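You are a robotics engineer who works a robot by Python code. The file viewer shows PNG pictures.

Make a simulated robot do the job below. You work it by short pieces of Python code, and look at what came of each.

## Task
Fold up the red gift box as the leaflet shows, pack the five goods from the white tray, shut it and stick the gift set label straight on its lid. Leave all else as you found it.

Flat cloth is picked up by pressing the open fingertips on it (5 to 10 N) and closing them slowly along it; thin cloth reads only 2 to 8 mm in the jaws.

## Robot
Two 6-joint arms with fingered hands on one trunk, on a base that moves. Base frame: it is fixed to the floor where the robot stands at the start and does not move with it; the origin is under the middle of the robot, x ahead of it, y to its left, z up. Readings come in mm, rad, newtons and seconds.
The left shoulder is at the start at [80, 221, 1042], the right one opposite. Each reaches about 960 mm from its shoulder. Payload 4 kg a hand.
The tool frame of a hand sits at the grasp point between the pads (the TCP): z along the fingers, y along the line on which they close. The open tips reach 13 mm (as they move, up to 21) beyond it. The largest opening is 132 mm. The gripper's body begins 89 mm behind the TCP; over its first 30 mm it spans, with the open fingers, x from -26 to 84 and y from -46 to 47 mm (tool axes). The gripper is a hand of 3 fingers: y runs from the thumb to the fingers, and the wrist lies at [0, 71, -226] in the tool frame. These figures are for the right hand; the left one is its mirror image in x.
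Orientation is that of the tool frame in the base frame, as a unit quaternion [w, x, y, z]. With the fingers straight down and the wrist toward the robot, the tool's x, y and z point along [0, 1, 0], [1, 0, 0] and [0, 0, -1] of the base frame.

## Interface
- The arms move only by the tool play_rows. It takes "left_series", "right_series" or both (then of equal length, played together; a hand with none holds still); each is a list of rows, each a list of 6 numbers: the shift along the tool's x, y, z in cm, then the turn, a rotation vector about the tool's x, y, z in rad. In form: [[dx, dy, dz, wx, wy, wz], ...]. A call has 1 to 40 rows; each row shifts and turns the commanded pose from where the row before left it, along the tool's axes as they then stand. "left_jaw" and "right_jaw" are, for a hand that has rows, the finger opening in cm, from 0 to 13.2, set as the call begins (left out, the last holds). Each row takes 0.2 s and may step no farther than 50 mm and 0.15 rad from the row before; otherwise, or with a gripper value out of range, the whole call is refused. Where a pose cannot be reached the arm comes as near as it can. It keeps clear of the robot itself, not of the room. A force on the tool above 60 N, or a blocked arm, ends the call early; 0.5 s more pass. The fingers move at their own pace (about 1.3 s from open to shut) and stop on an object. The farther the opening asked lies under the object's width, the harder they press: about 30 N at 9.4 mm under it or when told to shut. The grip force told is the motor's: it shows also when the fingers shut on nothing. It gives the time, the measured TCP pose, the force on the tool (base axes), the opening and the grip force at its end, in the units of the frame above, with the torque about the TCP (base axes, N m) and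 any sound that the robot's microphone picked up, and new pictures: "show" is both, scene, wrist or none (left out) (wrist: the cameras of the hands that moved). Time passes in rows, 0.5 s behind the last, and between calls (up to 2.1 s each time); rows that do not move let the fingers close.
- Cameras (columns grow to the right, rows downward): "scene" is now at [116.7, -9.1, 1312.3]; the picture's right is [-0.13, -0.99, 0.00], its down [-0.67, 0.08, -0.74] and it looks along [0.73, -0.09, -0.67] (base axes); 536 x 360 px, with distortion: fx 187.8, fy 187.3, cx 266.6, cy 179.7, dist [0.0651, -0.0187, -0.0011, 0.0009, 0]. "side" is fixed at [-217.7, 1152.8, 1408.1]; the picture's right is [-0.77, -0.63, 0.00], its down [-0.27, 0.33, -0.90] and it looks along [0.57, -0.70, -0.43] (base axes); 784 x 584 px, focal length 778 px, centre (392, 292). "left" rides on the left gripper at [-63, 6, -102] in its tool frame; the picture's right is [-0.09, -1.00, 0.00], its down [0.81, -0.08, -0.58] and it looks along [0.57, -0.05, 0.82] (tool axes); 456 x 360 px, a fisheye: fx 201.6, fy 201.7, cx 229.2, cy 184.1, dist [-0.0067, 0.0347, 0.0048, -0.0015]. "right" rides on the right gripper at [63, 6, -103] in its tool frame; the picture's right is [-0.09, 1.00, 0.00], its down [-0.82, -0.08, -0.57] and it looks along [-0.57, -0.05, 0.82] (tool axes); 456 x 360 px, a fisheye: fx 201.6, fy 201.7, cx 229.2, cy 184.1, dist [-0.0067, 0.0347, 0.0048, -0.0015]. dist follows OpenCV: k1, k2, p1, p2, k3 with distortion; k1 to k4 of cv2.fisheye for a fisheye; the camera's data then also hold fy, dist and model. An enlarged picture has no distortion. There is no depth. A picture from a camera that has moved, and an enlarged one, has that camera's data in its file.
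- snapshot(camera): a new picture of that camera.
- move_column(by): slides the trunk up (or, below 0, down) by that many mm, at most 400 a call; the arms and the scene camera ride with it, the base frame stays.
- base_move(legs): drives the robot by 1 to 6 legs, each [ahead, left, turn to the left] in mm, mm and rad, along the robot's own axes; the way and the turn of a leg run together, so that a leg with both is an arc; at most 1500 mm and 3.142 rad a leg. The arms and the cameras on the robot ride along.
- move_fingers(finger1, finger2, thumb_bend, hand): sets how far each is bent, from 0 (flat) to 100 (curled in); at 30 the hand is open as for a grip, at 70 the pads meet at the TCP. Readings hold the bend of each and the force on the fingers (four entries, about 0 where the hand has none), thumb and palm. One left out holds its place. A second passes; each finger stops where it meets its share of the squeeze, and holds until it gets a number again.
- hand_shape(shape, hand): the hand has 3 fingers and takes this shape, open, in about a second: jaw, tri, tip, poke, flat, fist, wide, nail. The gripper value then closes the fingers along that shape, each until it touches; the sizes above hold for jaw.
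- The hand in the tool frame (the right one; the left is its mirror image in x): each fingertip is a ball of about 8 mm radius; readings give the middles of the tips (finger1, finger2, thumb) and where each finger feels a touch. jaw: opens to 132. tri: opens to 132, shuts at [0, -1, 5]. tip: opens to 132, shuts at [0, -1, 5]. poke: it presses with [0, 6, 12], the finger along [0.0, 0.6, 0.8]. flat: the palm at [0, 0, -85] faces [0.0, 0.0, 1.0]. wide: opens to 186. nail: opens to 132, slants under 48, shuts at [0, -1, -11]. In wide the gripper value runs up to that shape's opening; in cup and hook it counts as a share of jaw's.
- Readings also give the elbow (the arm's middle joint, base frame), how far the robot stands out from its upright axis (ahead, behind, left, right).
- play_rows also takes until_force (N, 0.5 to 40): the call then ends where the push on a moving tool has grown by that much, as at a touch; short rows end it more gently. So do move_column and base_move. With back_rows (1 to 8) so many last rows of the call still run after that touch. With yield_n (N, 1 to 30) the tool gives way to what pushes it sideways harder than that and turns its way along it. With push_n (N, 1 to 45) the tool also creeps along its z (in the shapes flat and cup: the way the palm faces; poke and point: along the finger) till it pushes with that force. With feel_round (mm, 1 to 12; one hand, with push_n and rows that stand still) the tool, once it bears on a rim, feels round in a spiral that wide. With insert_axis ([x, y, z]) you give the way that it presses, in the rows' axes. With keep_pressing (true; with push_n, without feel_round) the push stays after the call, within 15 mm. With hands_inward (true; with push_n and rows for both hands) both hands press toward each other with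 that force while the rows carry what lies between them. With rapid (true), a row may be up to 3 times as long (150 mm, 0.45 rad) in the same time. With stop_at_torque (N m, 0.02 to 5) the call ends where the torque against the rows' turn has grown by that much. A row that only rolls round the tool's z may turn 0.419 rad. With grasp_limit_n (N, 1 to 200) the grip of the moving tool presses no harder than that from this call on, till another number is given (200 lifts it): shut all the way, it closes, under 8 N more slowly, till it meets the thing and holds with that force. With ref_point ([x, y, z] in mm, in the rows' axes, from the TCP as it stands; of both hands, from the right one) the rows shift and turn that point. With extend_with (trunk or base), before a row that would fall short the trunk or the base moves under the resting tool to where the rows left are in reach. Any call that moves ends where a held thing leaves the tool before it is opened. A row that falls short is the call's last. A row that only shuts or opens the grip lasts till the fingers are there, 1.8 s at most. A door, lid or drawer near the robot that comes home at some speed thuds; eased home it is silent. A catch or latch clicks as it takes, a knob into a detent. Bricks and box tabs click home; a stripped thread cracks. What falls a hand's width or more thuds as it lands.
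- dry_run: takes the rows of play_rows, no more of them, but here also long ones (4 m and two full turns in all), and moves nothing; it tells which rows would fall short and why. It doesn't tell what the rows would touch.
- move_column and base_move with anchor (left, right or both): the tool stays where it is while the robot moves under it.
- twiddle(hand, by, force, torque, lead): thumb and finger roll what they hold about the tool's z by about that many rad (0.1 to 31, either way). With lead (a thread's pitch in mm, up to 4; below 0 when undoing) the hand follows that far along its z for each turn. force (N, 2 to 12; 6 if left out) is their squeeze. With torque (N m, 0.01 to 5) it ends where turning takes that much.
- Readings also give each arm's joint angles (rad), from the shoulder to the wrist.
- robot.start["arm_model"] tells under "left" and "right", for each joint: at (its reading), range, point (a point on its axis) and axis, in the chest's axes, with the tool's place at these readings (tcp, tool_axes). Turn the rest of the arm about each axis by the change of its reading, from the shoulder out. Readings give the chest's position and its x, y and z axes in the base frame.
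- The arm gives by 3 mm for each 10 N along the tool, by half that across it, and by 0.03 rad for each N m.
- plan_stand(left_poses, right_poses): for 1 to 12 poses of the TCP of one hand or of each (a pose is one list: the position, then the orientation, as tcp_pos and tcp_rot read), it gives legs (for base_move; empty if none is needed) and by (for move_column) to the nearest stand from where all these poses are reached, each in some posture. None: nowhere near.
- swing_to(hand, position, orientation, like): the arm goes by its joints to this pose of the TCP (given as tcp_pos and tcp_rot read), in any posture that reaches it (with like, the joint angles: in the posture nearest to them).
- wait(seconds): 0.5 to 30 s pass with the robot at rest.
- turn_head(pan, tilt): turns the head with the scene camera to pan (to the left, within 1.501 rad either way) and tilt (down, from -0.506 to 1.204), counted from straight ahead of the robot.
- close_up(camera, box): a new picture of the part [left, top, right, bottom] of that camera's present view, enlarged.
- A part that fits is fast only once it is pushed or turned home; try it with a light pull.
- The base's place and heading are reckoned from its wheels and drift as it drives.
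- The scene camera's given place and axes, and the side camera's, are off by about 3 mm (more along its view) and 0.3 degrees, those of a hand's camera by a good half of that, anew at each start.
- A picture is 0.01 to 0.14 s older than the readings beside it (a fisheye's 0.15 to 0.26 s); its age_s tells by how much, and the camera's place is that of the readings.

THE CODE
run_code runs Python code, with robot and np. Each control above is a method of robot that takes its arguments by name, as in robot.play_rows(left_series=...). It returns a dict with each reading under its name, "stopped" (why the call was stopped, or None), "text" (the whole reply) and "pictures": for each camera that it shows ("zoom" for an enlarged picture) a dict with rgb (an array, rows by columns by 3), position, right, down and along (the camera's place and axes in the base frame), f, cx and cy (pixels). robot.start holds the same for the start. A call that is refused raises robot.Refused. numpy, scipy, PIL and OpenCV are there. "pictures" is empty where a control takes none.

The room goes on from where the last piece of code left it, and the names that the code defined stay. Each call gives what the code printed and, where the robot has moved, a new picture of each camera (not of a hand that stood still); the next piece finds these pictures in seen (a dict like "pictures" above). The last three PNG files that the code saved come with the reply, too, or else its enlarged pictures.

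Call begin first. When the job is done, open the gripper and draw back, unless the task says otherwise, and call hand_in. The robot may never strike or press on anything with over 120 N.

Request:
begin()

```text
The code runs in /workdir/runs/start0.
t: 0.0
left_tcp_pos: [531.5, 686.4, 637.9]
left_tcp_rot: [-0.003, 0.685, 0.685, 0.248]
left_wrist_force: [-0.3, -0.2, 0.7]
left_torque: [0.01, -0.01, 0.0]
left_finger_gap: 132.0
left_finger_force: 0.1
left_shape: jaw
left_bend: [30.0, 30.0, 30.0]
left_finger forces: [0.1, 0.1, 0.0, 0.0, 0.1, 0.0]
left_fingertips: [[-12.1, 73.4, 4.9], [12.5, 73.5, 5.0], [-0.6, -75.3, 3.8]]
left_joint angles: [0.716, 0.637, 0.0, 1.333, -0.522, -1.984, -0.801]
left_elbow: [273.0, 388.5, 765.7]
right_tcp_pos: [261.0, -216.7, 1102.6]
right_tcp_rot: [0.0, 0.707, 0.707, -0.001]
right_wrist_force: [0.2, -0.2, 0.3]
right_torque: [-0.02, 0.01, -0.02]
right_finger_gap: 132.1
right_finger_force: 0.0
right_shape: jaw
right_bend: [30.0, 30.0, 30.0]
right_finger forces: [0.0, 0.0, 0.0, 0.0, 0.1, 0.1]
right_fingertips: [[11.4, 73.8, 5.2], [-11.8, 73.8, 5.2], [-0.5, -75.6, 4.0]]
right_joint angles: [-0.012, 1.382, 0.0, 2.248, -0.009, 1.957, 0.005]
right_elbow: [456.2, -214.4, 1009.3]
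trunk travel left (down, up): [-295.0, 545.0]
robot x, y, heading: [3.6, -1.2, -0.002]
stands out: [616.0, 290.0, 705.0, 292.0]
chest position: [3.0, 1.9, 1041.8]
chest axes: [[1.0, 0.0, -0.0029], [0.0, 1.0, -0.0011], [0.0029, 0.0011, 1.0]]
head pan, tilt: [-0.127, 0.735]
at 0 s; pictures: scene, right, left, side
```

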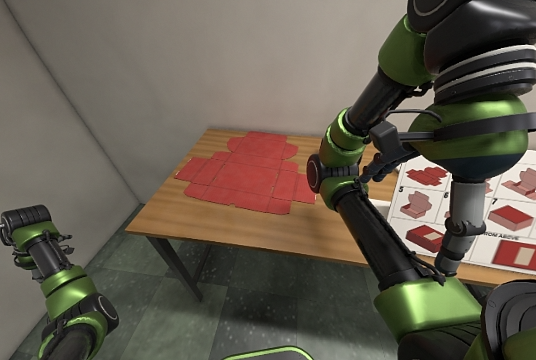

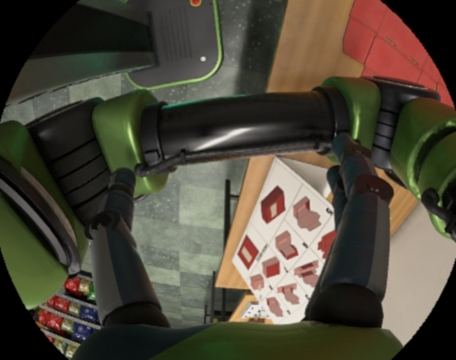

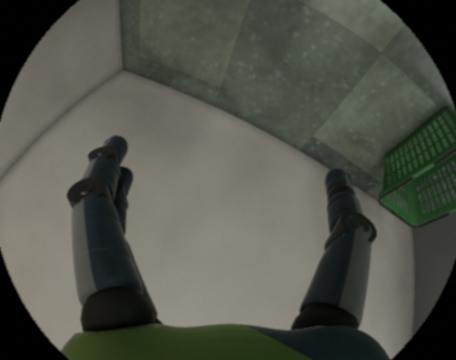

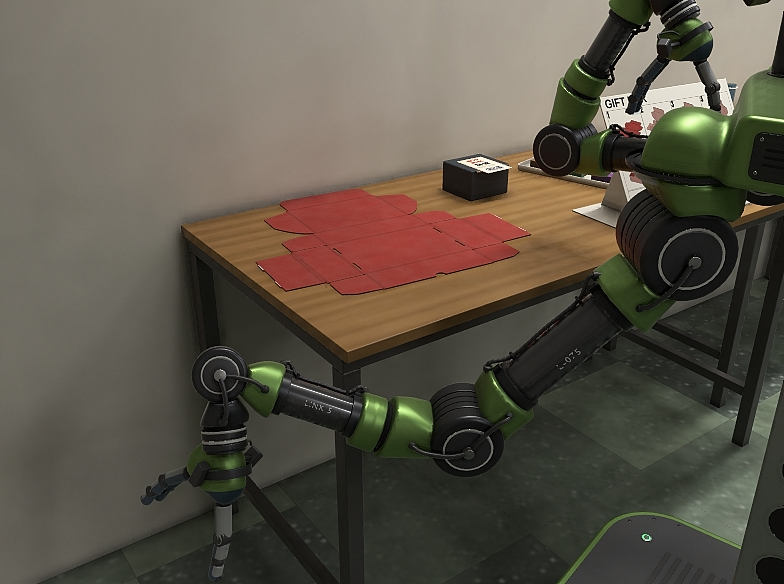

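```python
import json
print(robot.start.keys())
print(json.dumps(robot.start['arm_model'],default=lambda o: np.round(o,3).tolist()))
print(robot.start['text'])
a=robot.close_up(camera='side',box=[230,160,560,320])
b=robot.close_up(camera='side',box=[420,60,780,260])
c=robot.close_up(camera='right',box=[220,140,360,340])
print(a['pictures']['zoom']['rgb'].shape, {k:v for k,v in a['pictures']['zoom'].items() if k!='rgb'})
```

```text
dict_keys(['stopped', 'text', 't', 'left_tcp_pos', 'left_tcp_rot', 'left_wrist_force', 'left_torque', 'left_finger_gap', 'left_finger_force', 'left_shape', 'left_bend', 'left_finger forces', 'left_fingertips', 'left_joint angles', 'left_elbow', 'right_tcp_pos', 'right_tcp_rot', 'right_wrist_force', 'right_torque', 'right_finger_gap', 'right_finger_force', 'right_shape', 'right_bend', 'right_finger forces', 'right_fingertips', 'right_joint angles', 'right_elbow', 'trunk travel left (down, up)', 'robot x, y, heading', 'stands out', 'chest position', 'chest axes', 'head pan, tilt', 'pictures', 'arm_model'])
{"left": {"at": [0.71524, 0.63757, 0.0, 1.33273, -0.5222, -1.98374, -0.80111], "range": [[-1.8675, 1.8675], [-1.15192, 2.16421], [0.0, 0.0], [0.03491, 2.56563], [-2.86234, 2.86234], [-2.00713, 2.00713], [-3.00197, 3.00197]], "point": [[76.7, 219.6, 104.2], [77.0, 219.7, 0.6], [127.8, 263.7, -89.6], [269.3, 386.4, -277.4], [356.6, 462.1, -269.5], [518.1, 602.5, -178.4], [494.0, 624.0, -240.6]], "axis": [[-0.0029, -0.0011, 1.0], [0.6557, -0.755, 0.0011], [0.0, 0.0, 0.0], [0.6557, -0.755, 0.0011], [-0.6944, -0.6037, -0.3916], [0.7161, -0.5267, -0.458], [0.343, -0.3059, 0.8881]], "slides": [false, false, false, false, false, false, false], "tcp": [528.4, 685.1, -399.7], "tool_axes": [[-0.0619, 0.9361, 0.3463], [0.9385, -0.0636, 0.3394], [0.3398,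 0.346, -0.8745]]}, "right": {"at": [-0.01187, 1.38178, 0.0, 2.24833, -0.0082, 1.95704, 0.00593], "range": [[-1.8675, 1.8675], [-1.15192, 2.16421], [0.0, 0.0], [0.03491, 2.56563], [-2.86234, 2.86234], [-2.00713, 2.00713], [-3.00197, 3.00197]], "point": [[76.7, -222.1, 103.7], [77.0, -222.0, 0.1], [187.5, -220.6, -20.7], [452.5, -217.5, -32.0], [434.3, -217.8, 82.4], [324.6, -219.3, 287.5], [279.8, -219.3, 233.6]], "axis": [[0.0029, 0.0011, -1.0], [0.0118, -0.9999, -0.0011], [0.0, 0.0, 0.0], [0.0118, -0.9999, -0.0011], [-0.4718, -0.0065, 0.8817], [0.0046, -1.0, -0.0049], [-0.639, 0.0009, -0.7692]], "slides": [false, false, false, false, false, false, false], "tcp": [255.0, -219.1, 61.5], "tool_axes": [[0.0, 1.0, 0.0012], [1.0, 0.0, 0.0049], [0.0049, 0.0012, -1.0]]}}
t: 0.0
left_tcp_pos: [531.5, 686.4, 637.9]
left_tcp_rot: [-0.003, 0.685, 0.685, 0.248]
left_wrist_force: [-0.3, -0.2, 0.7]
left_torque: [0.01, -0.01, 0.0]
left_finger_gap: 132.0
left_finger_force: 0.1
left_shape: jaw
left_bend: [30.0, 30.0, 30.0]
left_finger forces: [0.1, 0.1, 0.0, 0.0, 0.1, 0.0]
left_fingertips: [[-12.1, 73.4, 4.9], [12.5, 73.5, 5.0], [-0.6, -75.3, 3.8]]
left_joint angles: [0.716, 0.637, 0.0, 1.333, -0.522, -1.984, -0.801]
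left_elbow: [273.0, 388.5, 765.7]
right_tcp_pos: [261.0, -216.7, 1102.6]
right_tcp_rot: [0.0, 0.707, 0.707, -0.001]
right_wrist_force: [0.2, -0.2, 0.3]
right_torque: [-0.02, 0.01, -0.02]
right_finger_gap: 132.1
right_finger_force: 0.0
right_shape: jaw
right_bend: [30.0, 30.0, 30.0]
right_finger forces: [0.0, 0.0, 0.0, 0.0, 0.1, 0.1]
right_fingertips: [[11.4, 73.8, 5.2], [-11.8, 73.8, 5.2], [-0.5, -75.6, 4.0]]
right_joint angles: [-0.012, 1.382, 0.0, 2.248, -0.009, 1.957, 0.005]
right_elbow: [456.2, -214.4, 1009.3]
trunk travel left (down, up): [-295.0, 545.0]
robot x, y, heading: [3.6, -1.2, -0.002]
stands out: [616.0, 290.0, 705.0, 292.0]
chest position: [3.0, 1.9, 1041.8]
chest axes: [[1.0, 0.0, -0.0029], [0.0, 1.0, -0.0011], [0.0029, 0.0011, 1.0]]
head pan, tilt: [-0.127, 0.735]
(584, 784, 3) {'position': array([-217.7, 1152.8, 1408.1]), 'right': array([-0.7746, -0.6325,  0.    ]), 'down': array([-0.2729,  0.3342, -0.9021]), 'along': array([ 0.5706, -0.6988, -0.4315]), 'f': 1848.3, 'cx': 384.9, 'cy': 415.5, 'age_s': 0.087}
at 0 s; pictures: 002_zoom.png, 003_zoom.png, 004_zoom.png
```

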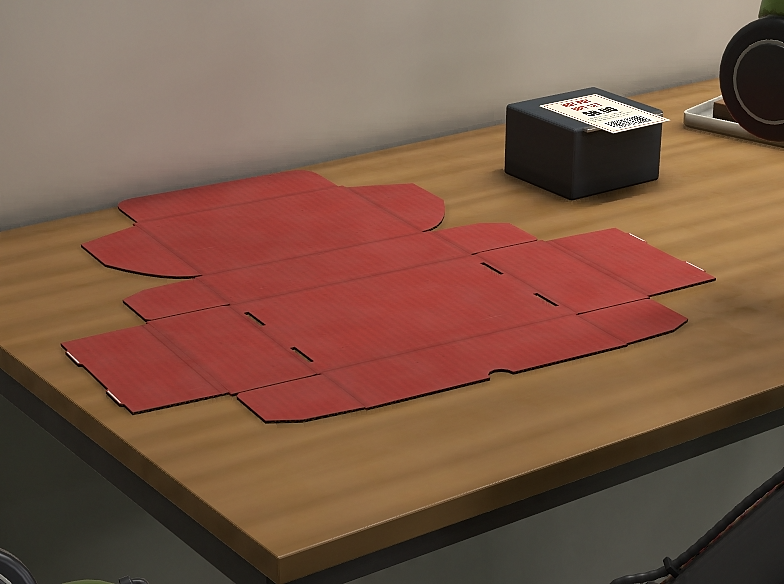

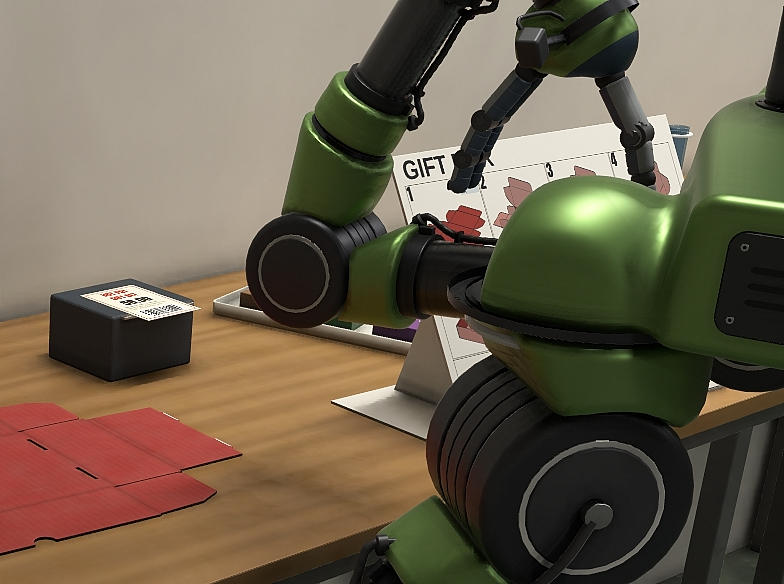

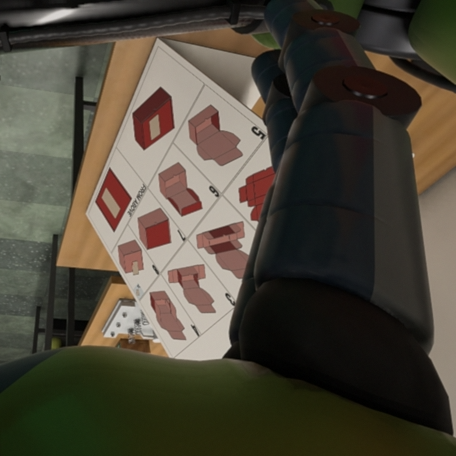

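```python
lib = r'''
import numpy as np, cv2, time
from scipy.spatial.transform import Rotation as Rot, Slerp
from PIL import Image, ImageDraw
np.set_printoptions(precision=3,suppress=True,linewidth=160)
def q2R(q): return Rot.from_quat([q[1],q[2],q[3],q[0]]).as_matrix()
def R2q(R):
    q=Rot.from_matrix(R).as_quat(); return [float(q[3]),float(q[0]),float(q[1]),float(q[2])]
def unit(v): v=np.array(v,float); return v/np.linalg.norm(v)
def rv(v): return Rot.from_rotvec(np.array(v,float)).as_matrix()
def Rx(d): return rv([np.radians(d),0,0])
def Ry(d): return rv([0,np.radians(d),0])
def Rz(d): return rv([0,0,np.radians(d)])
def Rzy(z,y):
    z=unit(z); y=np.array(y,float); y=unit(y-z*(y@z)); return np.c_[np.cross(y,z),y,z]
def camK(c):
    return np.array([[c['f'],0,c['cx']],[0,c.get('fy',c['f']),c['cy']],[0,0,1.]])
def camR(c): return np.c_[c['right'],c['down'],c['along']]
def isfish(c): return 'fish' in str(c.get('model',''))
def ray(c,uv):
    uv=np.array(uv,float).reshape(-1,1,2); K=camK(c)
    d=c.get('dist')
    if d is None: n=(uv[:,0]-[K[0,2],K[1,2]])/[K[0,0],K[1,1]]
    elif isfish(c): n=cv2.fisheye.undistortPoints(uv,K,np.array(d,float))[:,0]
    else: n=cv2.undistortPointsIter(uv,K,np.array(d,float),None,None,(3,50,1e-9))[:,0]
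    v=np.c_[n,np.ones(len(n))]@camR(c).T
    return v/np.linalg.norm(v,axis=1)[:,None]
def onz(c,uv,z):
    v=ray(c,uv); p=np.array(c['position'],float); r=p+v*((z-p[2])/v[:,2])[:,None]
    return r[0] if np.ndim(uv)==1 else r
def onplane(c,uv,p0,n):
    v=ray(c,uv); p=np.array(c['position'],float); n=np.array(n,float); r=p+v*(((np.array(p0)-p)@n)/(v@n))[:,None]
    return r[0] if np.ndim(uv)==1 else r
def proj(c,P):
    P1=np.array(P,float).reshape(-1,3); X=(P1-c['position'])@camR(c); K=camK(c); d=c.get('dist')
    if d is None: r=X[:,:2]/X[:,2:]*[K[0,0],K[1,1]]+[K[0,2],K[1,2]]
    elif isfish(c):
        rr=np.linalg.norm(X[:,:2],axis=1)+1e-9; th=np.arctan2(rr,X[:,2]); td=th*(1+d[0]*th**2+d[1]*th**4+d[2]*th**6+d[3]*th**8)
        r=X[:,:2]/rr[:,None]*td[:,None]*[K[0,0],K[1,1]]+[K[0,2],K[1,2]]
    else: r=cv2.projectPoints(X.reshape(-1,1,3),np.zeros(3),np.zeros(3),K,np.array(d,float))[0][:,0]
    return r[0] if np.ndim(P)==1 else r
def tri(*obs):
    A=np.zeros((3,3)); b=np.zeros(3); L=[]
    for c,uv in obs:
        v=ray(c,uv)[0]; M=np.eye(3)-np.outer(v,v); A+=M; b+=M@np.array(c['position']); L.append((M,np.array(c['position'])))
    p=np.linalg.solve(A,b); return p,[round(float(np.linalg.norm(M@(p-o))),1) for M,o in L]
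def save(c,name,scale=1):
    im=Image.fromarray(np.asarray(c['rgb'] if isinstance(c,dict) else c).astype('uint8'))
    if scale!=1: im=im.resize((int(im.width*scale),int(im.height*scale)),Image.LANCZOS)
    im.save(name+'.png')
'''
open('lib0.py','w').write(lib); exec(lib)
S0=robot.start['pictures']
print({k:v for k,v in S0['scene'].items() if k!='rgb'})
print({k:v for k,v in S0['right'].items() if k!='rgb'})
for a_,b_ in [((126,229),(347,350)),((208,129),(181,225))]:
    print(tri((S0['scene'],a_),(S0['side'],b_)))
```

```text
{'position': array([ 116.7,   -9.1, 1312.3]), 'right': array([-0.126, -0.992,  0.001]), 'down': array([-0.667,  0.084, -0.74 ]), 'along': array([ 0.734, -0.095, -0.672]), 'f': 187.8, 'cx': 266.6, 'cy': 179.7, 'fy': 187.3, 'dist': array([ 0.065, -0.019, -0.001,  0.001,  0.   ]), 'model': 'radial', 'age_s': 0.022}
{'position': array([ 266.9, -154. , 1205.5]), 'right': array([ 0.996, -0.093, -0.001]), 'down': array([-0.076, -0.814,  0.576]), 'along': array([-0.054, -0.573, -0.818]), 'f': 201.6, 'cx': 229.2, 'cy': 184.1, 'fy': 201.7, 'dist': array([-0.007,  0.035,  0.005, -0.002]), 'model': 'fisheye', 'age_s': 0.228}
(array([506.57 , 376.335, 799.982]), [0.8, 0.8])
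(array([1160.001,  198.547,  796.956]), [4.6, 4.6])
at 0 s; pictures: none, as the robot has not moved
```

```python
lib = r'''
ST={}
def upd(r):
    for k,v in r.items():
        if k not in('pictures','text'): ST[k]=v
    return r
def pos(h): return np.array(ST[h+'_tcp_pos'],float)
def rot(h): return q2R(ST[h+'_tcp_rot'])
def force(h): return np.array(ST[h+'_wrist_force'],float)
def brief(hs=('left','right')):
    if isinstance(hs,str): hs=[hs]
    for h in hs:
        R=rot(h)
        print(h,'p',pos(h),'z',R[:,2].round(2),'y',R[:,1].round(2),'F',force(h),'gap',ST[h+'_finger_gap'],'gf',ST[h+'_finger_force'],'q',np.array(ST[h+'_joint angles']).round(2))
    if ST.get('stopped'): print('STOPPED:',ST['stopped'])
'''
open('lib1.py','w').write(lib); exec(lib)
upd(robot.start)
r=upd(robot.move_column(by=250)); print(r['text'])
```

```text
t: 3.6
left_tcp_pos: [532.3, 686.1, 886.7]
left_tcp_rot: [-0.004, 0.686, 0.685, 0.246]
left_wrist_force: [0.5, -0.4, -0.9]
left_torque: [0.01, 0.0, 0.03]
left_finger_gap: 132.0
left_finger_force: 0.1
left_shape: jaw
left_bend: [30.0, 30.0, 30.0]
left_finger forces: [0.1, 0.0, 0.1, 0.1, 0.0, 0.0]
left_fingertips: [[-12.1, 73.4, 4.9], [12.5, 73.5, 5.0], [-0.6, -75.3, 3.8]]
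left_joint angles: [0.716, 0.639, 0.0, 1.333, -0.522, -1.986, -0.803]
left_elbow: [272.3, 384.2, 1012.5]
right_tcp_pos: [261.8, -215.9, 1351.5]
right_tcp_rot: [0.0, 0.707, 0.707, -0.001]
right_wrist_force: [-0.2, -0.4, 0.3]
right_torque: [0.05, -0.02, -0.02]
right_finger_gap: 132.1
right_finger_force: 0.0
right_shape: jaw
right_bend: [30.0, 30.0, 30.0]
right_finger forces: [0.1, 0.0, 0.0, 0.1, 0.1, 0.1]
right_fingertips: [[11.4, 73.8, 5.2], [-11.8, 73.8, 5.2], [-0.5, -75.6, 4.0]]
right_joint angles: [-0.014, 1.382, 0.0, 2.246, -0.009, 1.957, 0.009]
right_elbow: [454.6, -215.4, 1259.8]
trunk travel left (down, up): [-545.0, 295.0]
robot x, y, heading: [3.6, -1.2, -0.002]
stands out: [616.0, 290.0, 706.0, 292.0]
chest position: [3.7, 1.4, 1291.8]
chest axes: [[1.0, 0.0, -0.0029], [0.0, 1.0, -0.0011], [0.0029, 0.0011, 1.0]]
head pan, tilt: [-0.127, 0.735]
at 4 s; pictures: scene, right, left, side
```

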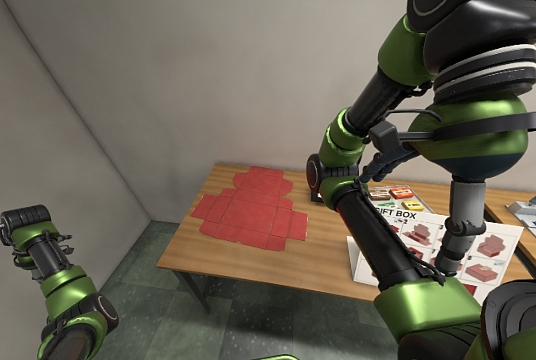

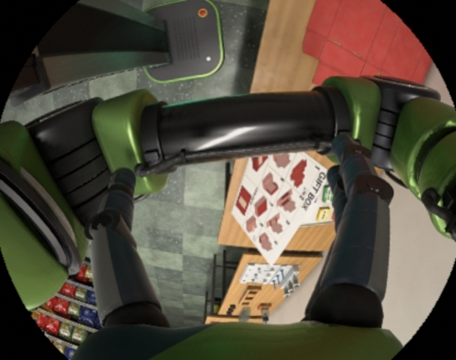

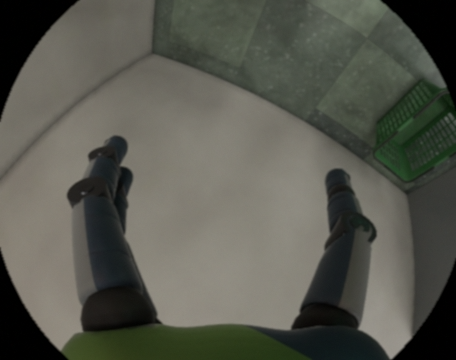

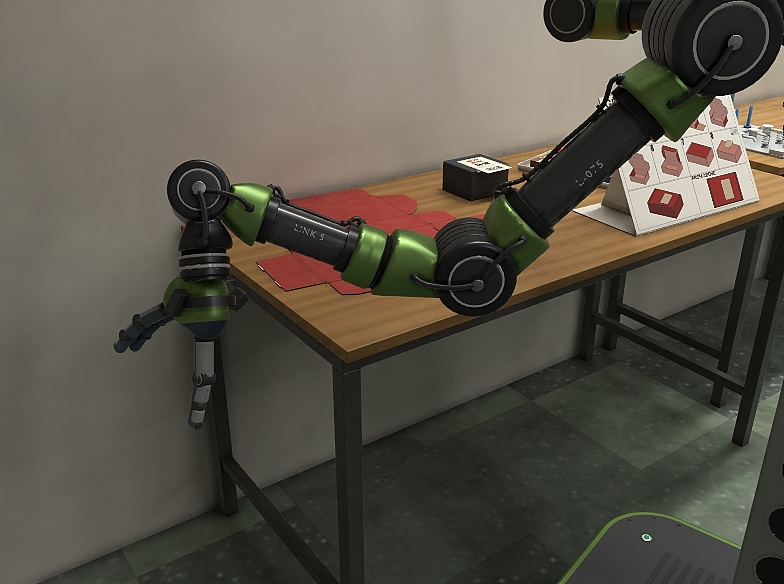

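```python
lib = r'''
from scipy.optimize import least_squares
AM=robot.start['arm_model']
def _rotax(a,t):
    c,s=np.cos(t),np.sin(t); x,y,z=a; C=1-c
    return np.array([[c+x*x*C,x*y*C-z*s,x*z*C+y*s],[y*x*C+z*s,c+y*y*C,y*z*C-x*s],[z*x*C-y*s,z*y*C+x*s,c+z*z*C]])
_AM={h:dict(at=np.array(AM[h]['at']),pt=np.array(AM[h]['point']),ax=np.array([unit(a) if np.linalg.norm(a)>0 else a for a in AM[h]['axis']]),tcp=np.array(AM[h]['tcp']),R=np.array(AM[h]['tool_axes']).T,rng=np.array(AM[h]['range'])) for h in('left','right')}
def chest(): return np.array(ST['chest position'],float),np.array(ST['chest axes'],float).T
def fk(h,q,ch=None,full=False):
    m=_AM[h]; cp,cR=ch if ch is not None else chest()
    R=cR.copy(); t=cp.copy(); pts=[]; axs=[]
    for i in range(7):
        p=m['pt'][i]; pts.append(R@p+t); axs.append(R@m['ax'][i])
        if i==2: continue
        Ri=_rotax(m['ax'][i],q[i]-m['at'][i]); t=t+R@(p-Ri@p); R=R@Ri
    P=R@m['tcp']+t; RR=R@m['R']
    return (P,RR,np.array(pts),np.array(axs)) if full else (P,RR)
IDX=[0,1,3,4,5,6]
def ik1(h,P,R,q0,ch=None,it=60):
    m=_AM[h]; q=np.array(q0,float).copy(); lo,hi=m['rng'][:,0],m['rng'][:,1]
    for k in range(it):
        p,r,pts,axs=fk(h,q,ch,True)
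        e=np.r_[(P-p)/300,Rot.from_matrix(R@r.T).as_rotvec()]
        if np.linalg.norm(e)<2e-4: break
        J=np.r_[np.cross(axs[IDX],p-pts[IDX]).T/300,axs[IDX].T]
        dq=J.T@np.linalg.solve(J@J.T+1e-3*np.eye(6),e); n=np.abs(dq).max()
        if n>0.4: dq*=0.4/n
        q[IDX]+=dq; q=np.clip(q,lo,hi)
    return q,float(np.linalg.norm(e))
def margin(h,q):
    m=_AM[h]; return float(np.min(np.minimum(q-m['rng'][:,0],m['rng'][:,1]-q)[IDX]))
def ikall(h,P,R,ch=None):
    out=[]; P=np.array(P,float)
    for s in [[0,.8,0,1.4,0,-1.2,0],[0,.8,0,1.4,0,1.2,0],[0,.8,0,1.4,1.6,1.2,1.6],[0,.8,0,1.4,-1.6,1.2,-1.6],[0,.8,0,1.4,1.6,-1.2,-1.6],[0,.8,0,1.4,-1.6,-1.2,1.6],[0,.8,0,1.4,1.6,1.2,-1.6],[0,.8,0,1.4,-1.6,1.2,1.6],[0,.8,0,1.4,1.6,-1.2,1.6],[0,.8,0,1.4,-1.6,-1.2,-1.6],[0,.8,0,1.4,0,-1.2,2.6],[0,.8,0,1.4,0,-1.2,-2.6],[0,.8,0,1.4,0,1.2,2.6],[0,.8,0,1.4,0,1.2,-2.6]]:
        q,e=ik1(h,P,R,s,ch,40)
        if e<3e-3 and not any(np.abs(q-o).max()<0.1 for o in out): out.append(q)
    return out
def qnow(h): return np.array(ST[h+'_joint angles'],float)
DOWN=np.array([[0,1,0],[1,0,0],[0,0,-1.]])
'''
open('lib2.py','w').write(lib); exec(lib)
for h in('left','right'):
    p,R,pts,axs=fk(h,qnow(h),full=True); print(p,pos(h)); print(R-rot(h)); print(pts)
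    print((pts-p)@R, axs@R)
for q in ikall('right',[450,-500,1100],DOWN): print(q, fk('right',q,full=True)[2][3])
```

```text
[530.741 686.261 890.628] [532.3 686.1 886.7]
[[-0.002 -0.002  0.005]
 [-0.001 -0.001  0.002]
 [ 0.001  0.005  0.003]]
[[  80.702  221.115 1395.536]
 [  80.702  221.101 1291.935]
 [ 131.304  265.125 1201.635]
 [ 272.37   387.902 1013.557]
 [ 359.625  463.668 1021.317]
 [ 521.166  604.19  1112.158]
 [ 496.862  625.54  1049.986]]
[[-234.62  -223.775 -754.123]
 [-270.299 -258.635 -663.329]
 [-263.215 -244.236 -551.997]
 [-221.508 -182.681 -297.404]
 [-153.155 -102.838 -248.748]
 [  -0.047   70.697 -225.608]
 [   0.03    25.6   -171.964]] [[ 0.344  0.336 -0.876]
 [-0.747  0.664 -0.038]
 [ 0.     0.     0.   ]
 [-0.747  0.664 -0.038]
 [-0.658 -0.746 -0.1  ]
 [-0.695  0.551  0.462]
 [-0.     0.643 -0.766]]
[ 259.068 -217.395 1353.303] [ 261.8 -215.9 1351.5]
[[ 0.001  0.     0.001]
 [ 0.    -0.001 -0.   ]
 [-0.     0.001 -0.   ]]
[[  80.701 -220.586 1395.522]
 [  80.7   -220.6   1291.921]
 [ 191.141 -218.987 1270.823]
 [ 456.104 -215.335 1258.81 ]
 [ 438.478 -215.544 1373.3  ]
 [ 329.809 -217.045 1578.95 ]
 [ 284.737 -217.15  1525.277]]
[[  -3.422 -178.373  -42.187]
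 [  -3.278 -178.358   61.416]
 [  -1.53   -67.913   82.494]
 [   2.387  197.052   94.462]
 [   1.987  179.408  -20.028]
 [   0.071   70.708 -225.661]
 [   0.007   25.644 -171.98 ]] [[ 0.002  0.     1.   ]
 [-1.     0.015  0.002]
 [ 0.     0.     0.   ]
 [-1.     0.015  0.002]
 [-0.008 -0.467 -0.884]
 [-1.     0.007  0.006]
 [-0.    -0.643  0.766]]
at 4 s; pictures: none, as the robot has not moved
```

```python
lib = r'''
def swingq(h,q):
    p,R=fk(h,np.array(q,float))
    r=upd(robot.swing_to(hand=h,position=[float(x) for x in p],orientation=R2q(R),like=[float(x) for x in q])); return r
def swing(h,P,R,like=None):
    kw={} if like is None else dict(like=[float(x) for x in like])
    return upd(robot.swing_to(hand=h,position=[float(x) for x in P],orientation=R2q(R),**kw))
def snap(cam):
    return robot.snapshot(camera=cam)['pictures'][cam]
def zoom(cam,box):
    return robot.close_up(camera=cam,box=[int(round(b)) for b in box])['pictures']['zoom']
'''
open('lib3.py','w').write(lib); exec(lib)
q=qnow('right'); q[0]=1.45; q[1]=1.0; q[3]=2.0;q[5]=1.7
print(fk('right',q)[0])
r=swingq('right',q); brief()
r=upd(robot.turn_head(pan=-0.75,tilt=0.9))
```

```text
[ 106.116 -421.477 1366.354]
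Traceback (most recent call last):
  File "code5", line 17, in <module>
    r=swingq('right',q); brief()
Refused: it found no way there; nothing moved
at 4 s; pictures: scene, side
```

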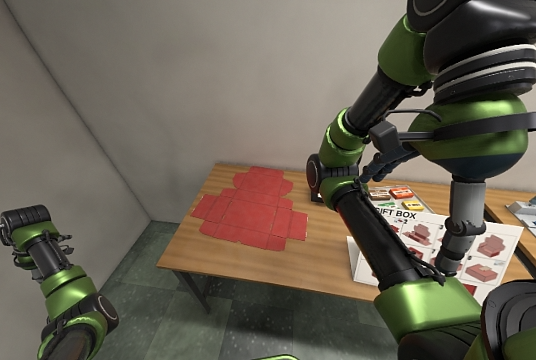

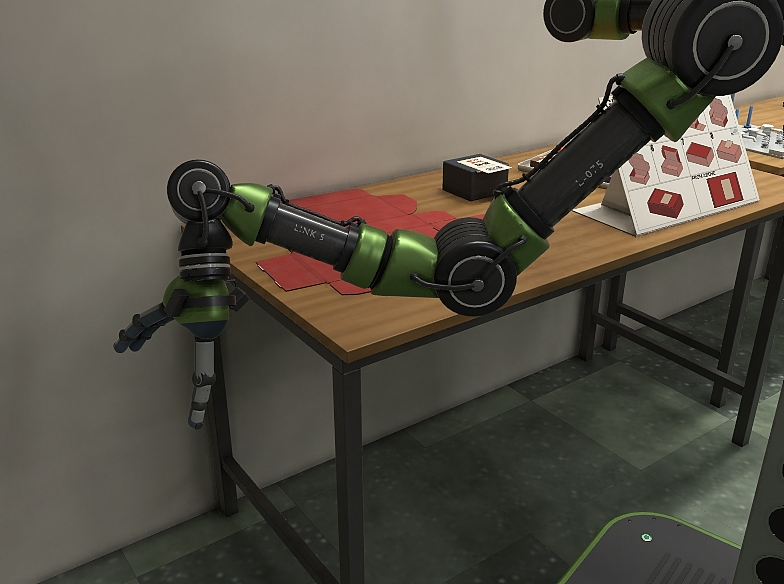

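```python
lib = r'''
CMD={}
def sync(h): CMD[h]=(pos(h),rot(h))
def mkrows(start,poses):
    P,R=start; rows=[]
    for p,r in poses:
        rows.append([float(x) for x in np.r_[R.T@(p-P)/10,Rot.from_matrix(R.T@r).as_rotvec()]]); P,R=p,r
    return rows
def nsteps(a,b,v,w):
    return max(1,int(np.ceil(max(np.linalg.norm(b[0]-a[0])/v,np.linalg.norm(Rot.from_matrix(a[1].T@b[1]).as_rotvec())/w)-1e-6)))
def interp(a,b,n):
    d=Rot.from_matrix(a[1].T@b[1]).as_rotvec()
    return [(a[0]+(b[0]-a[0])*(i/n),a[1]@rv(d*(i/n))) for i in range(1,n+1)]
def dense(start,wps,v=30,w=0.12):
    out=[]; a=start
    for b in wps:
        b=(np.array(b[0],float),a[1] if b[1] is None else b[1]); out+=interp(a,b,nsteps(a,b,v,w)); a=b
    return out
def chk(h,poses,q0=None,ch=None):
    q=qnow(h) if q0 is None else q0; worst=0; mm=9; jump=0; qs=[]
    for p,r in poses:
        q2,e=ik1(h,p,r,q,ch); jump=max(jump,np.abs(q2-q).max()); q=q2; worst=max(worst,e); mm=min(mm,margin(h,q)); qs.append(q)
    return worst,mm,jump,qs
LAST={}
def play(paths,jaw={},**kw):
    """paths: {hand:[poses]} dense"""
    n=max(len(p) for p in paths.values())
    paths={h:list(p)+[p[-1]]*(n-len(p)) for h,p in paths.items()}
    i=0; r=None
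    while i<n:
        a={}
        for h,p in paths.items():
            a[h+'_series']=mkrows(CMD[h],p[i:i+40])
            if h in jaw and i==0: a[h+'_jaw']=float(jaw[h])/10
        r=upd(robot.play_rows(**a,**kw)); LAST['r']=r
        for h,p in paths.items(): CMD[h]=p[i:i+40][-1]
        if r['stopped']:
            for h in paths: sync(h)
            print('stopped:',r['stopped']); break
        i+=40
    for l in r['text'].split('\n'):
        if any(w in l.lower() for w in('sound','click','thud','short','heard','crack')): print('  >>',l)
    return r
def go(h,P=None,R=None,v=30,w=0.12,jaw=None,check=True,**kw):
    wps=P if (isinstance(P,list) and isinstance(P[0],tuple)) else [(CMD[h][0] if P is None else P,R)]
    ps=dense(CMD[h],wps,v,w)
    if check:
        e,mm,j,qs=chk(h,ps)
        if e>0.01: raise Exception('unreachable e=%.3f m=%.2f q=%s'%(e,mm,qs[-1]))
    return play({h:ps},{} if jaw is None else {h:jaw},**kw)
def jpath(h,q1,q0=None,step=0.06):
    q0=qnow(h) if q0 is None else q0; q1=np.array(q1,float); n=int(np.ceil(np.abs(q1-q0).max()/0.01))
    ps=[fk(h,q0+(q1-q0)*i/n) for i in range(1,n+1)]
    out=[]; last=fk(h,q0)
    for i,p in enumerate(ps):
        if i==n-1 or np.linalg.norm(p[0]-last[0])>30 or np.linalg.norm(Rot.from_matrix(last[1].T@p[1]).as_rotvec())>0.1: out.append(p); last=p
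    return out
def jgo(h,q1,**kw):
    return play({h:jpath(h,q1)},**kw)
'''
open('lib4.py','w').write(lib); exec(lib)
sync('left'); sync('right')
q=np.array([0.9,0.7,0,1.2,0,1.3,0.0])
ps=jpath('right',q); print(len(ps), np.array([p for p,_ in ps])[::4])
r=robot.dry_run(right_series=mkrows(CMD['right'],ps)[:40]); print(r['text'])
```

```text
22 [[ 259.389 -225.158 1359.899]
 [ 273.2   -259.629 1390.297]
 [ 307.1   -309.774 1416.215]
 [ 351.478 -386.768 1421.602]
 [ 387.356 -492.467 1391.715]
 [ 394.092 -608.534 1321.707]]
every row is in reach
right fingertips at the last pose, as now bent (base frame): [[366.0, -564.0, 1271.0], [347.0, -579.0, 1271.0], [424.0, -657.0, 1372.0]]
at 4 s; pictures: scene, side
```

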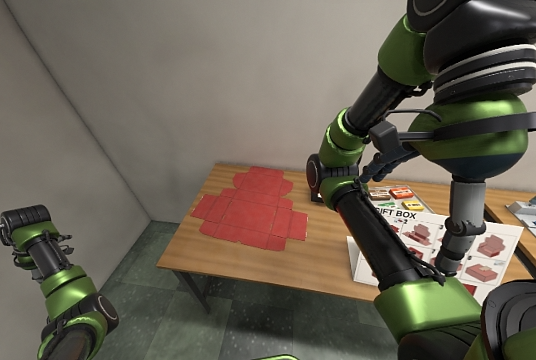

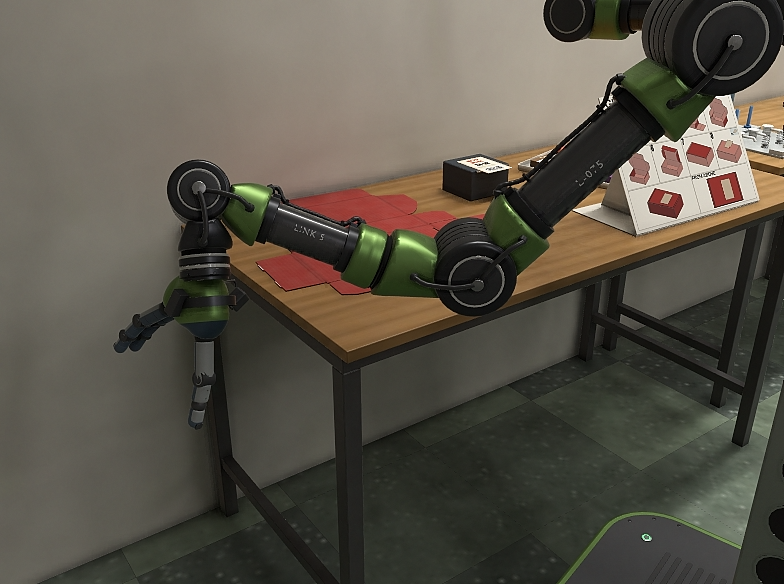

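```python
r=upd(robot.move_column(by=120)); sync('left'); sync('right')
q=np.array([1.5,0.7,0,1.2,0,1.3,0.0])
r=jgo('right',q); brief(); print(CMD['right'][0])
r=upd(robot.turn_head(pan=-0.7,tilt=0.95))
```

```text
left p [ 532.7  686.4 1009.8] z [ 0.33  0.34 -0.88] y [ 0.94 -0.06  0.33] F [ 0.1  0.1 -0.1] gap 132.0 gf 0.0 q [ 0.71  0.64  0.    1.33 -0.52 -1.98 -0.8 ]
right p [ 114.4 -722.4 1437.3] z [-0.05  0.68  0.73] y [-0.05  0.73 -0.68] F [-0.6  0.1  0.5] gap 132.1 gf 0.0 q [1.5 0.7 0.  1.2 0.  1.3 0. ]
[ 117.673 -722.619 1437.48 ]
at 14 s; pictures: scene, right, left, side
```

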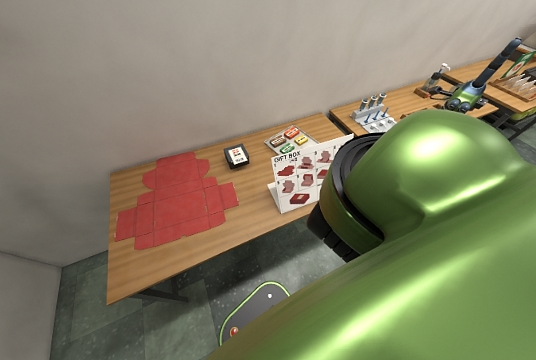

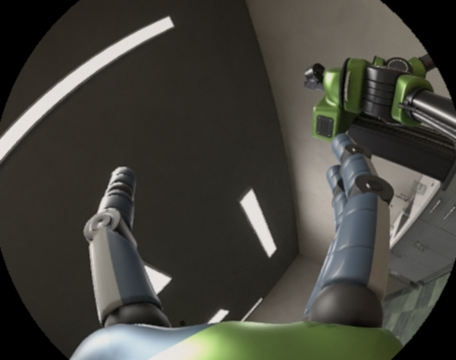

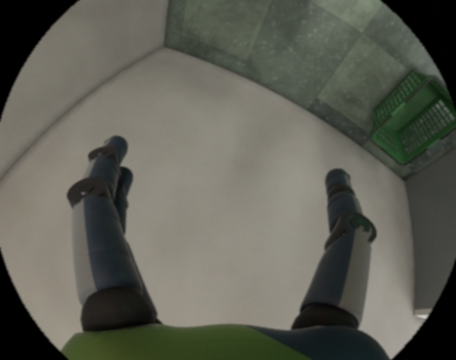

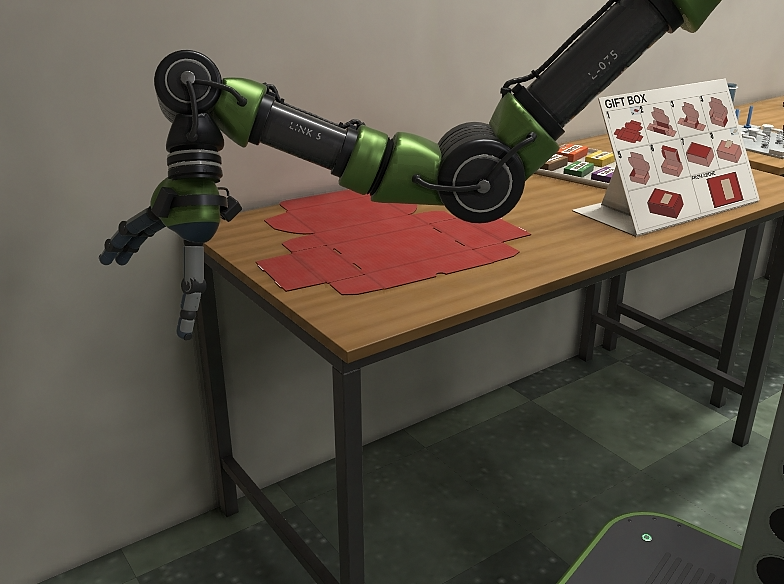

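```python
a=zoom('side',[600,85,750,195]); b=zoom('side',[615,150,765,240]); c=zoom('scene',[215,115,325,195])
```

```text
at 14 s; pictures: 015_zoom.png, 016_zoom.png, 017_zoom.png
```

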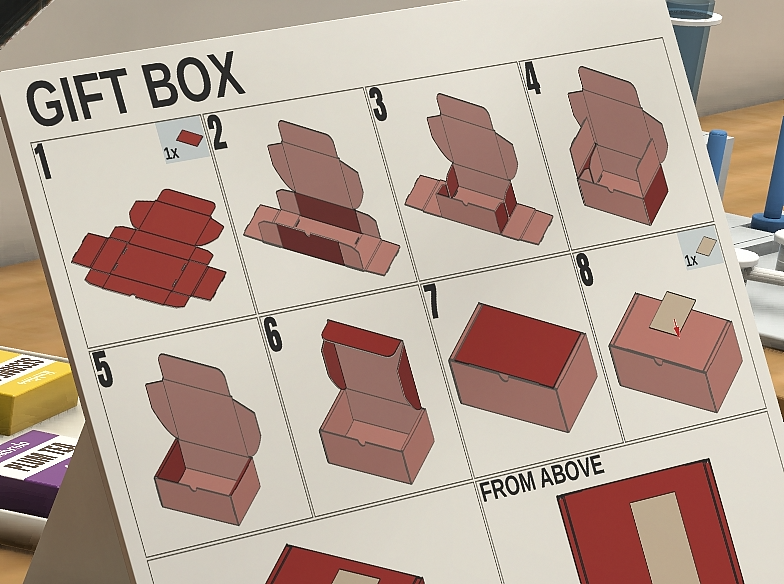

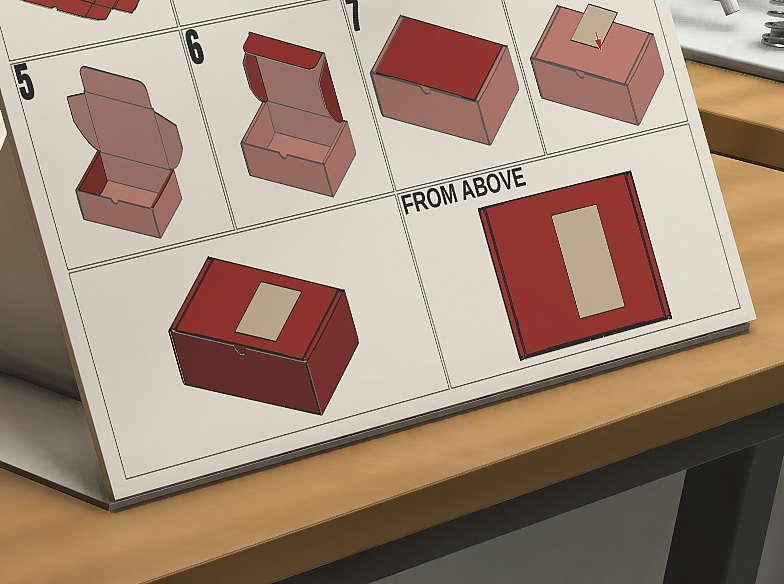

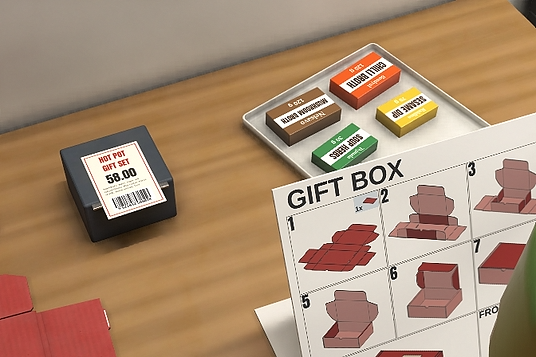

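```python
Sd=seen['side']; Sc=seen['scene']
full=zoom('side',[590,70,775,245])
save(full,'leaf_full')
za=a; zb=b
print(full['rgb'].shape)
```

```text
(584, 784, 3)
at 14 s; pictures: leaf_full.png
```

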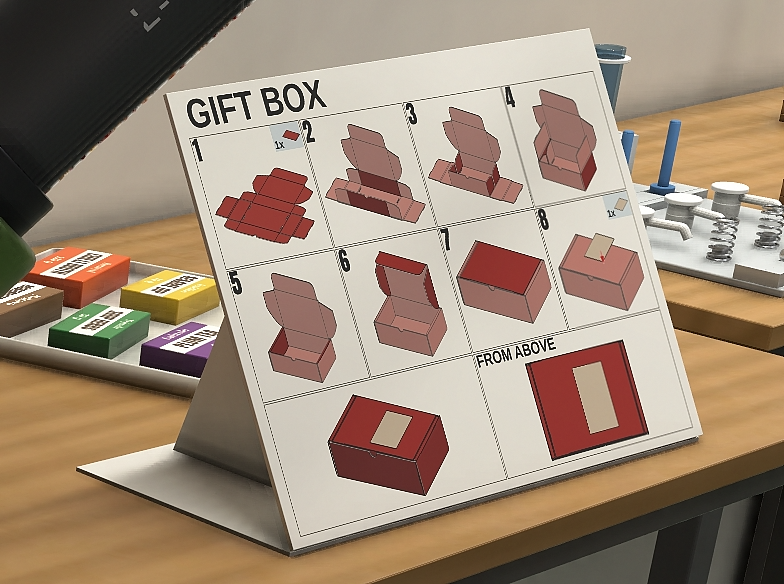

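```python
cor=np.array([[168,94],[589,28],[700,434],[292,550]],float)
BL=onz(full,cor[3],803); BR=onz(full,cor[2],803); print(BL,BR,np.linalg.norm(BL-BR))
u=unit(BR-BL)
TL=onplane(full,cor[0],BL,u); TR=onplane(full,cor[1],BR,u); print(TL,TR,np.linalg.norm(TL-BL),np.linalg.norm(TR-BR))
def rect(c,O,U,V,W,H,s):
    xs,ys=np.meshgrid(np.arange(int(W*s))/s,np.arange(int(H*s))/s)
    P=O+xs[...,None]*U+ys[...,None]*V
    uv=proj(c,P.reshape(-1,3)).reshape(xs.shape+(2,)).astype('float32')
    return cv2.remap(np.ascontiguousarray(c['rgb']).astype('uint8'),uv[...,0],uv[...,1],cv2.INTER_CUBIC)
V=unit(BL-TL)
LF=dict(TL=TL,u=u,V=V)
z1=zoom('side',[600,92,730,165]); z2=zoom('side',[612,130,745,200]); z3=zoom('side',[625,160,760,240])
W=np.linalg.norm(BL-BR); H=np.linalg.norm(TL-BL)
save(rect(za,TL+V*25,u,V,W,H*0.32,3.6),'l1'); save(rect(z2,TL+V*H*0.37,u,V,W,H*0.32,3.6),'l2'); save(rect(z3,TL+V*H*0.66,u,V,W,H*0.34,3.6),'l3')
```

```text
[ 357.474 -375.17   803.   ] [ 224.83  -777.644  803.   ] 423.76826662548706
[ 497.743 -421.399 1065.727] [ 365.839 -824.116 1065.812] 301.3933956035651 301.84974847755905
at 14 s; pictures: l1.png, l2.png, l3.png
```

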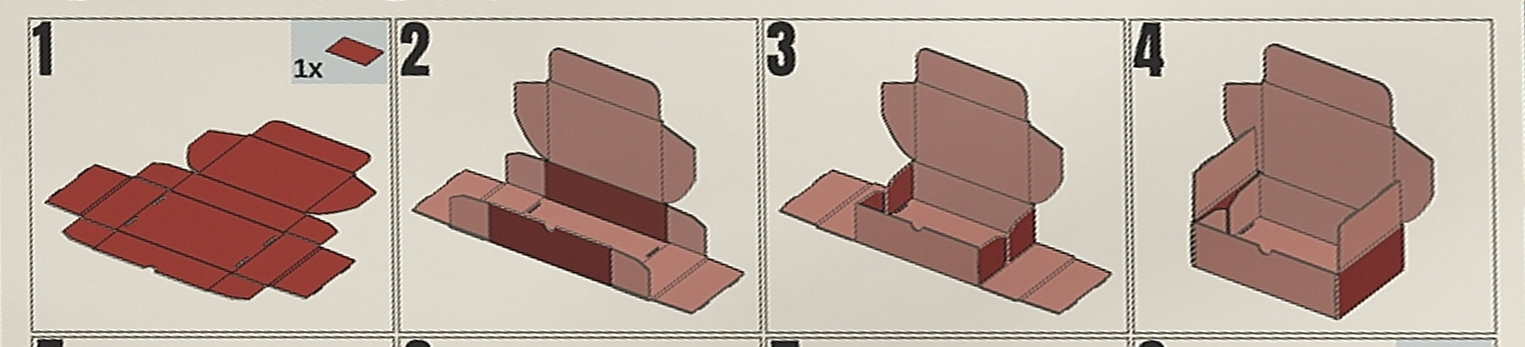

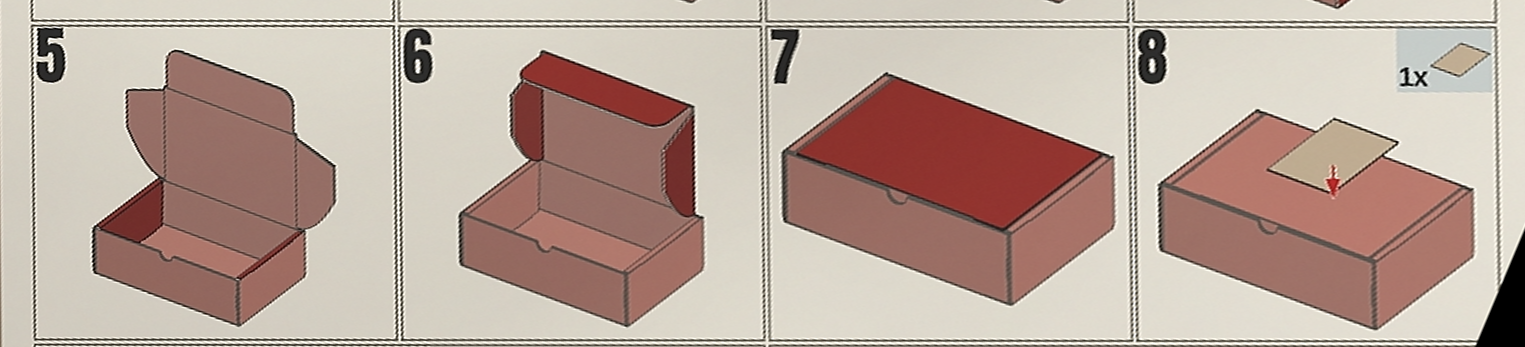

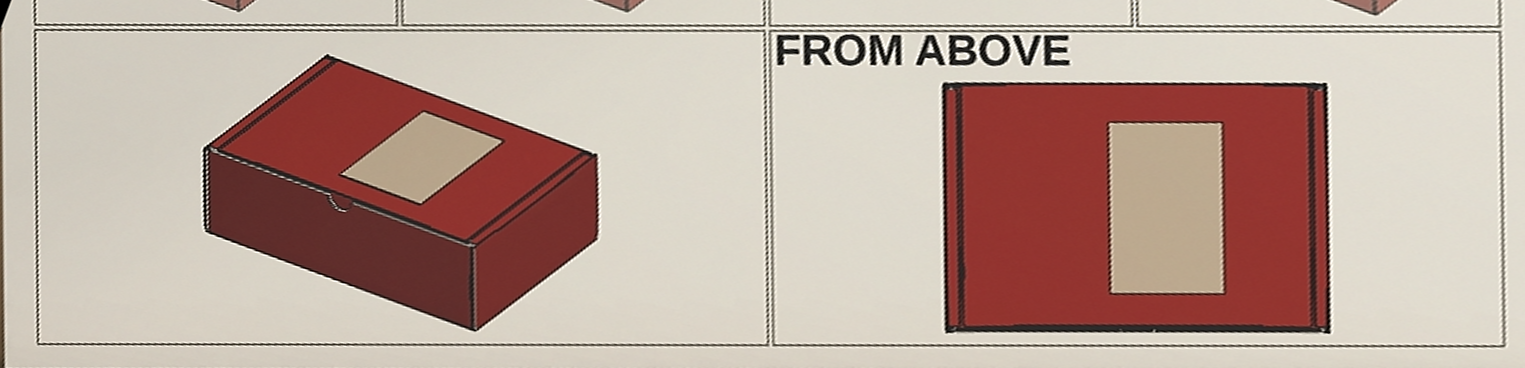

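```python
r=upd(robot.turn_head(pan=0.0,tilt=0.9))
sc=snap('scene')
uv=proj(sc,np.array([[480,400,800],[1200,300,800],[1100,-350,800],[450,-300,800]]));print(uv)
zc=zoom('scene',[170,115,350,255])
save(rect(zc,np.array([1150,400,803.]),np.array([0,-1,0.]),np.array([-1,0,0.]),750,750,1.6),'ortho')
save(zc,'zc')
```

```text
[[183.071 230.823]
 [224.826 135.295]
 [317.682 144.537]
 [330.358 236.78 ]]
at 15 s; pictures: scene, side, ortho.png, zc.png
```

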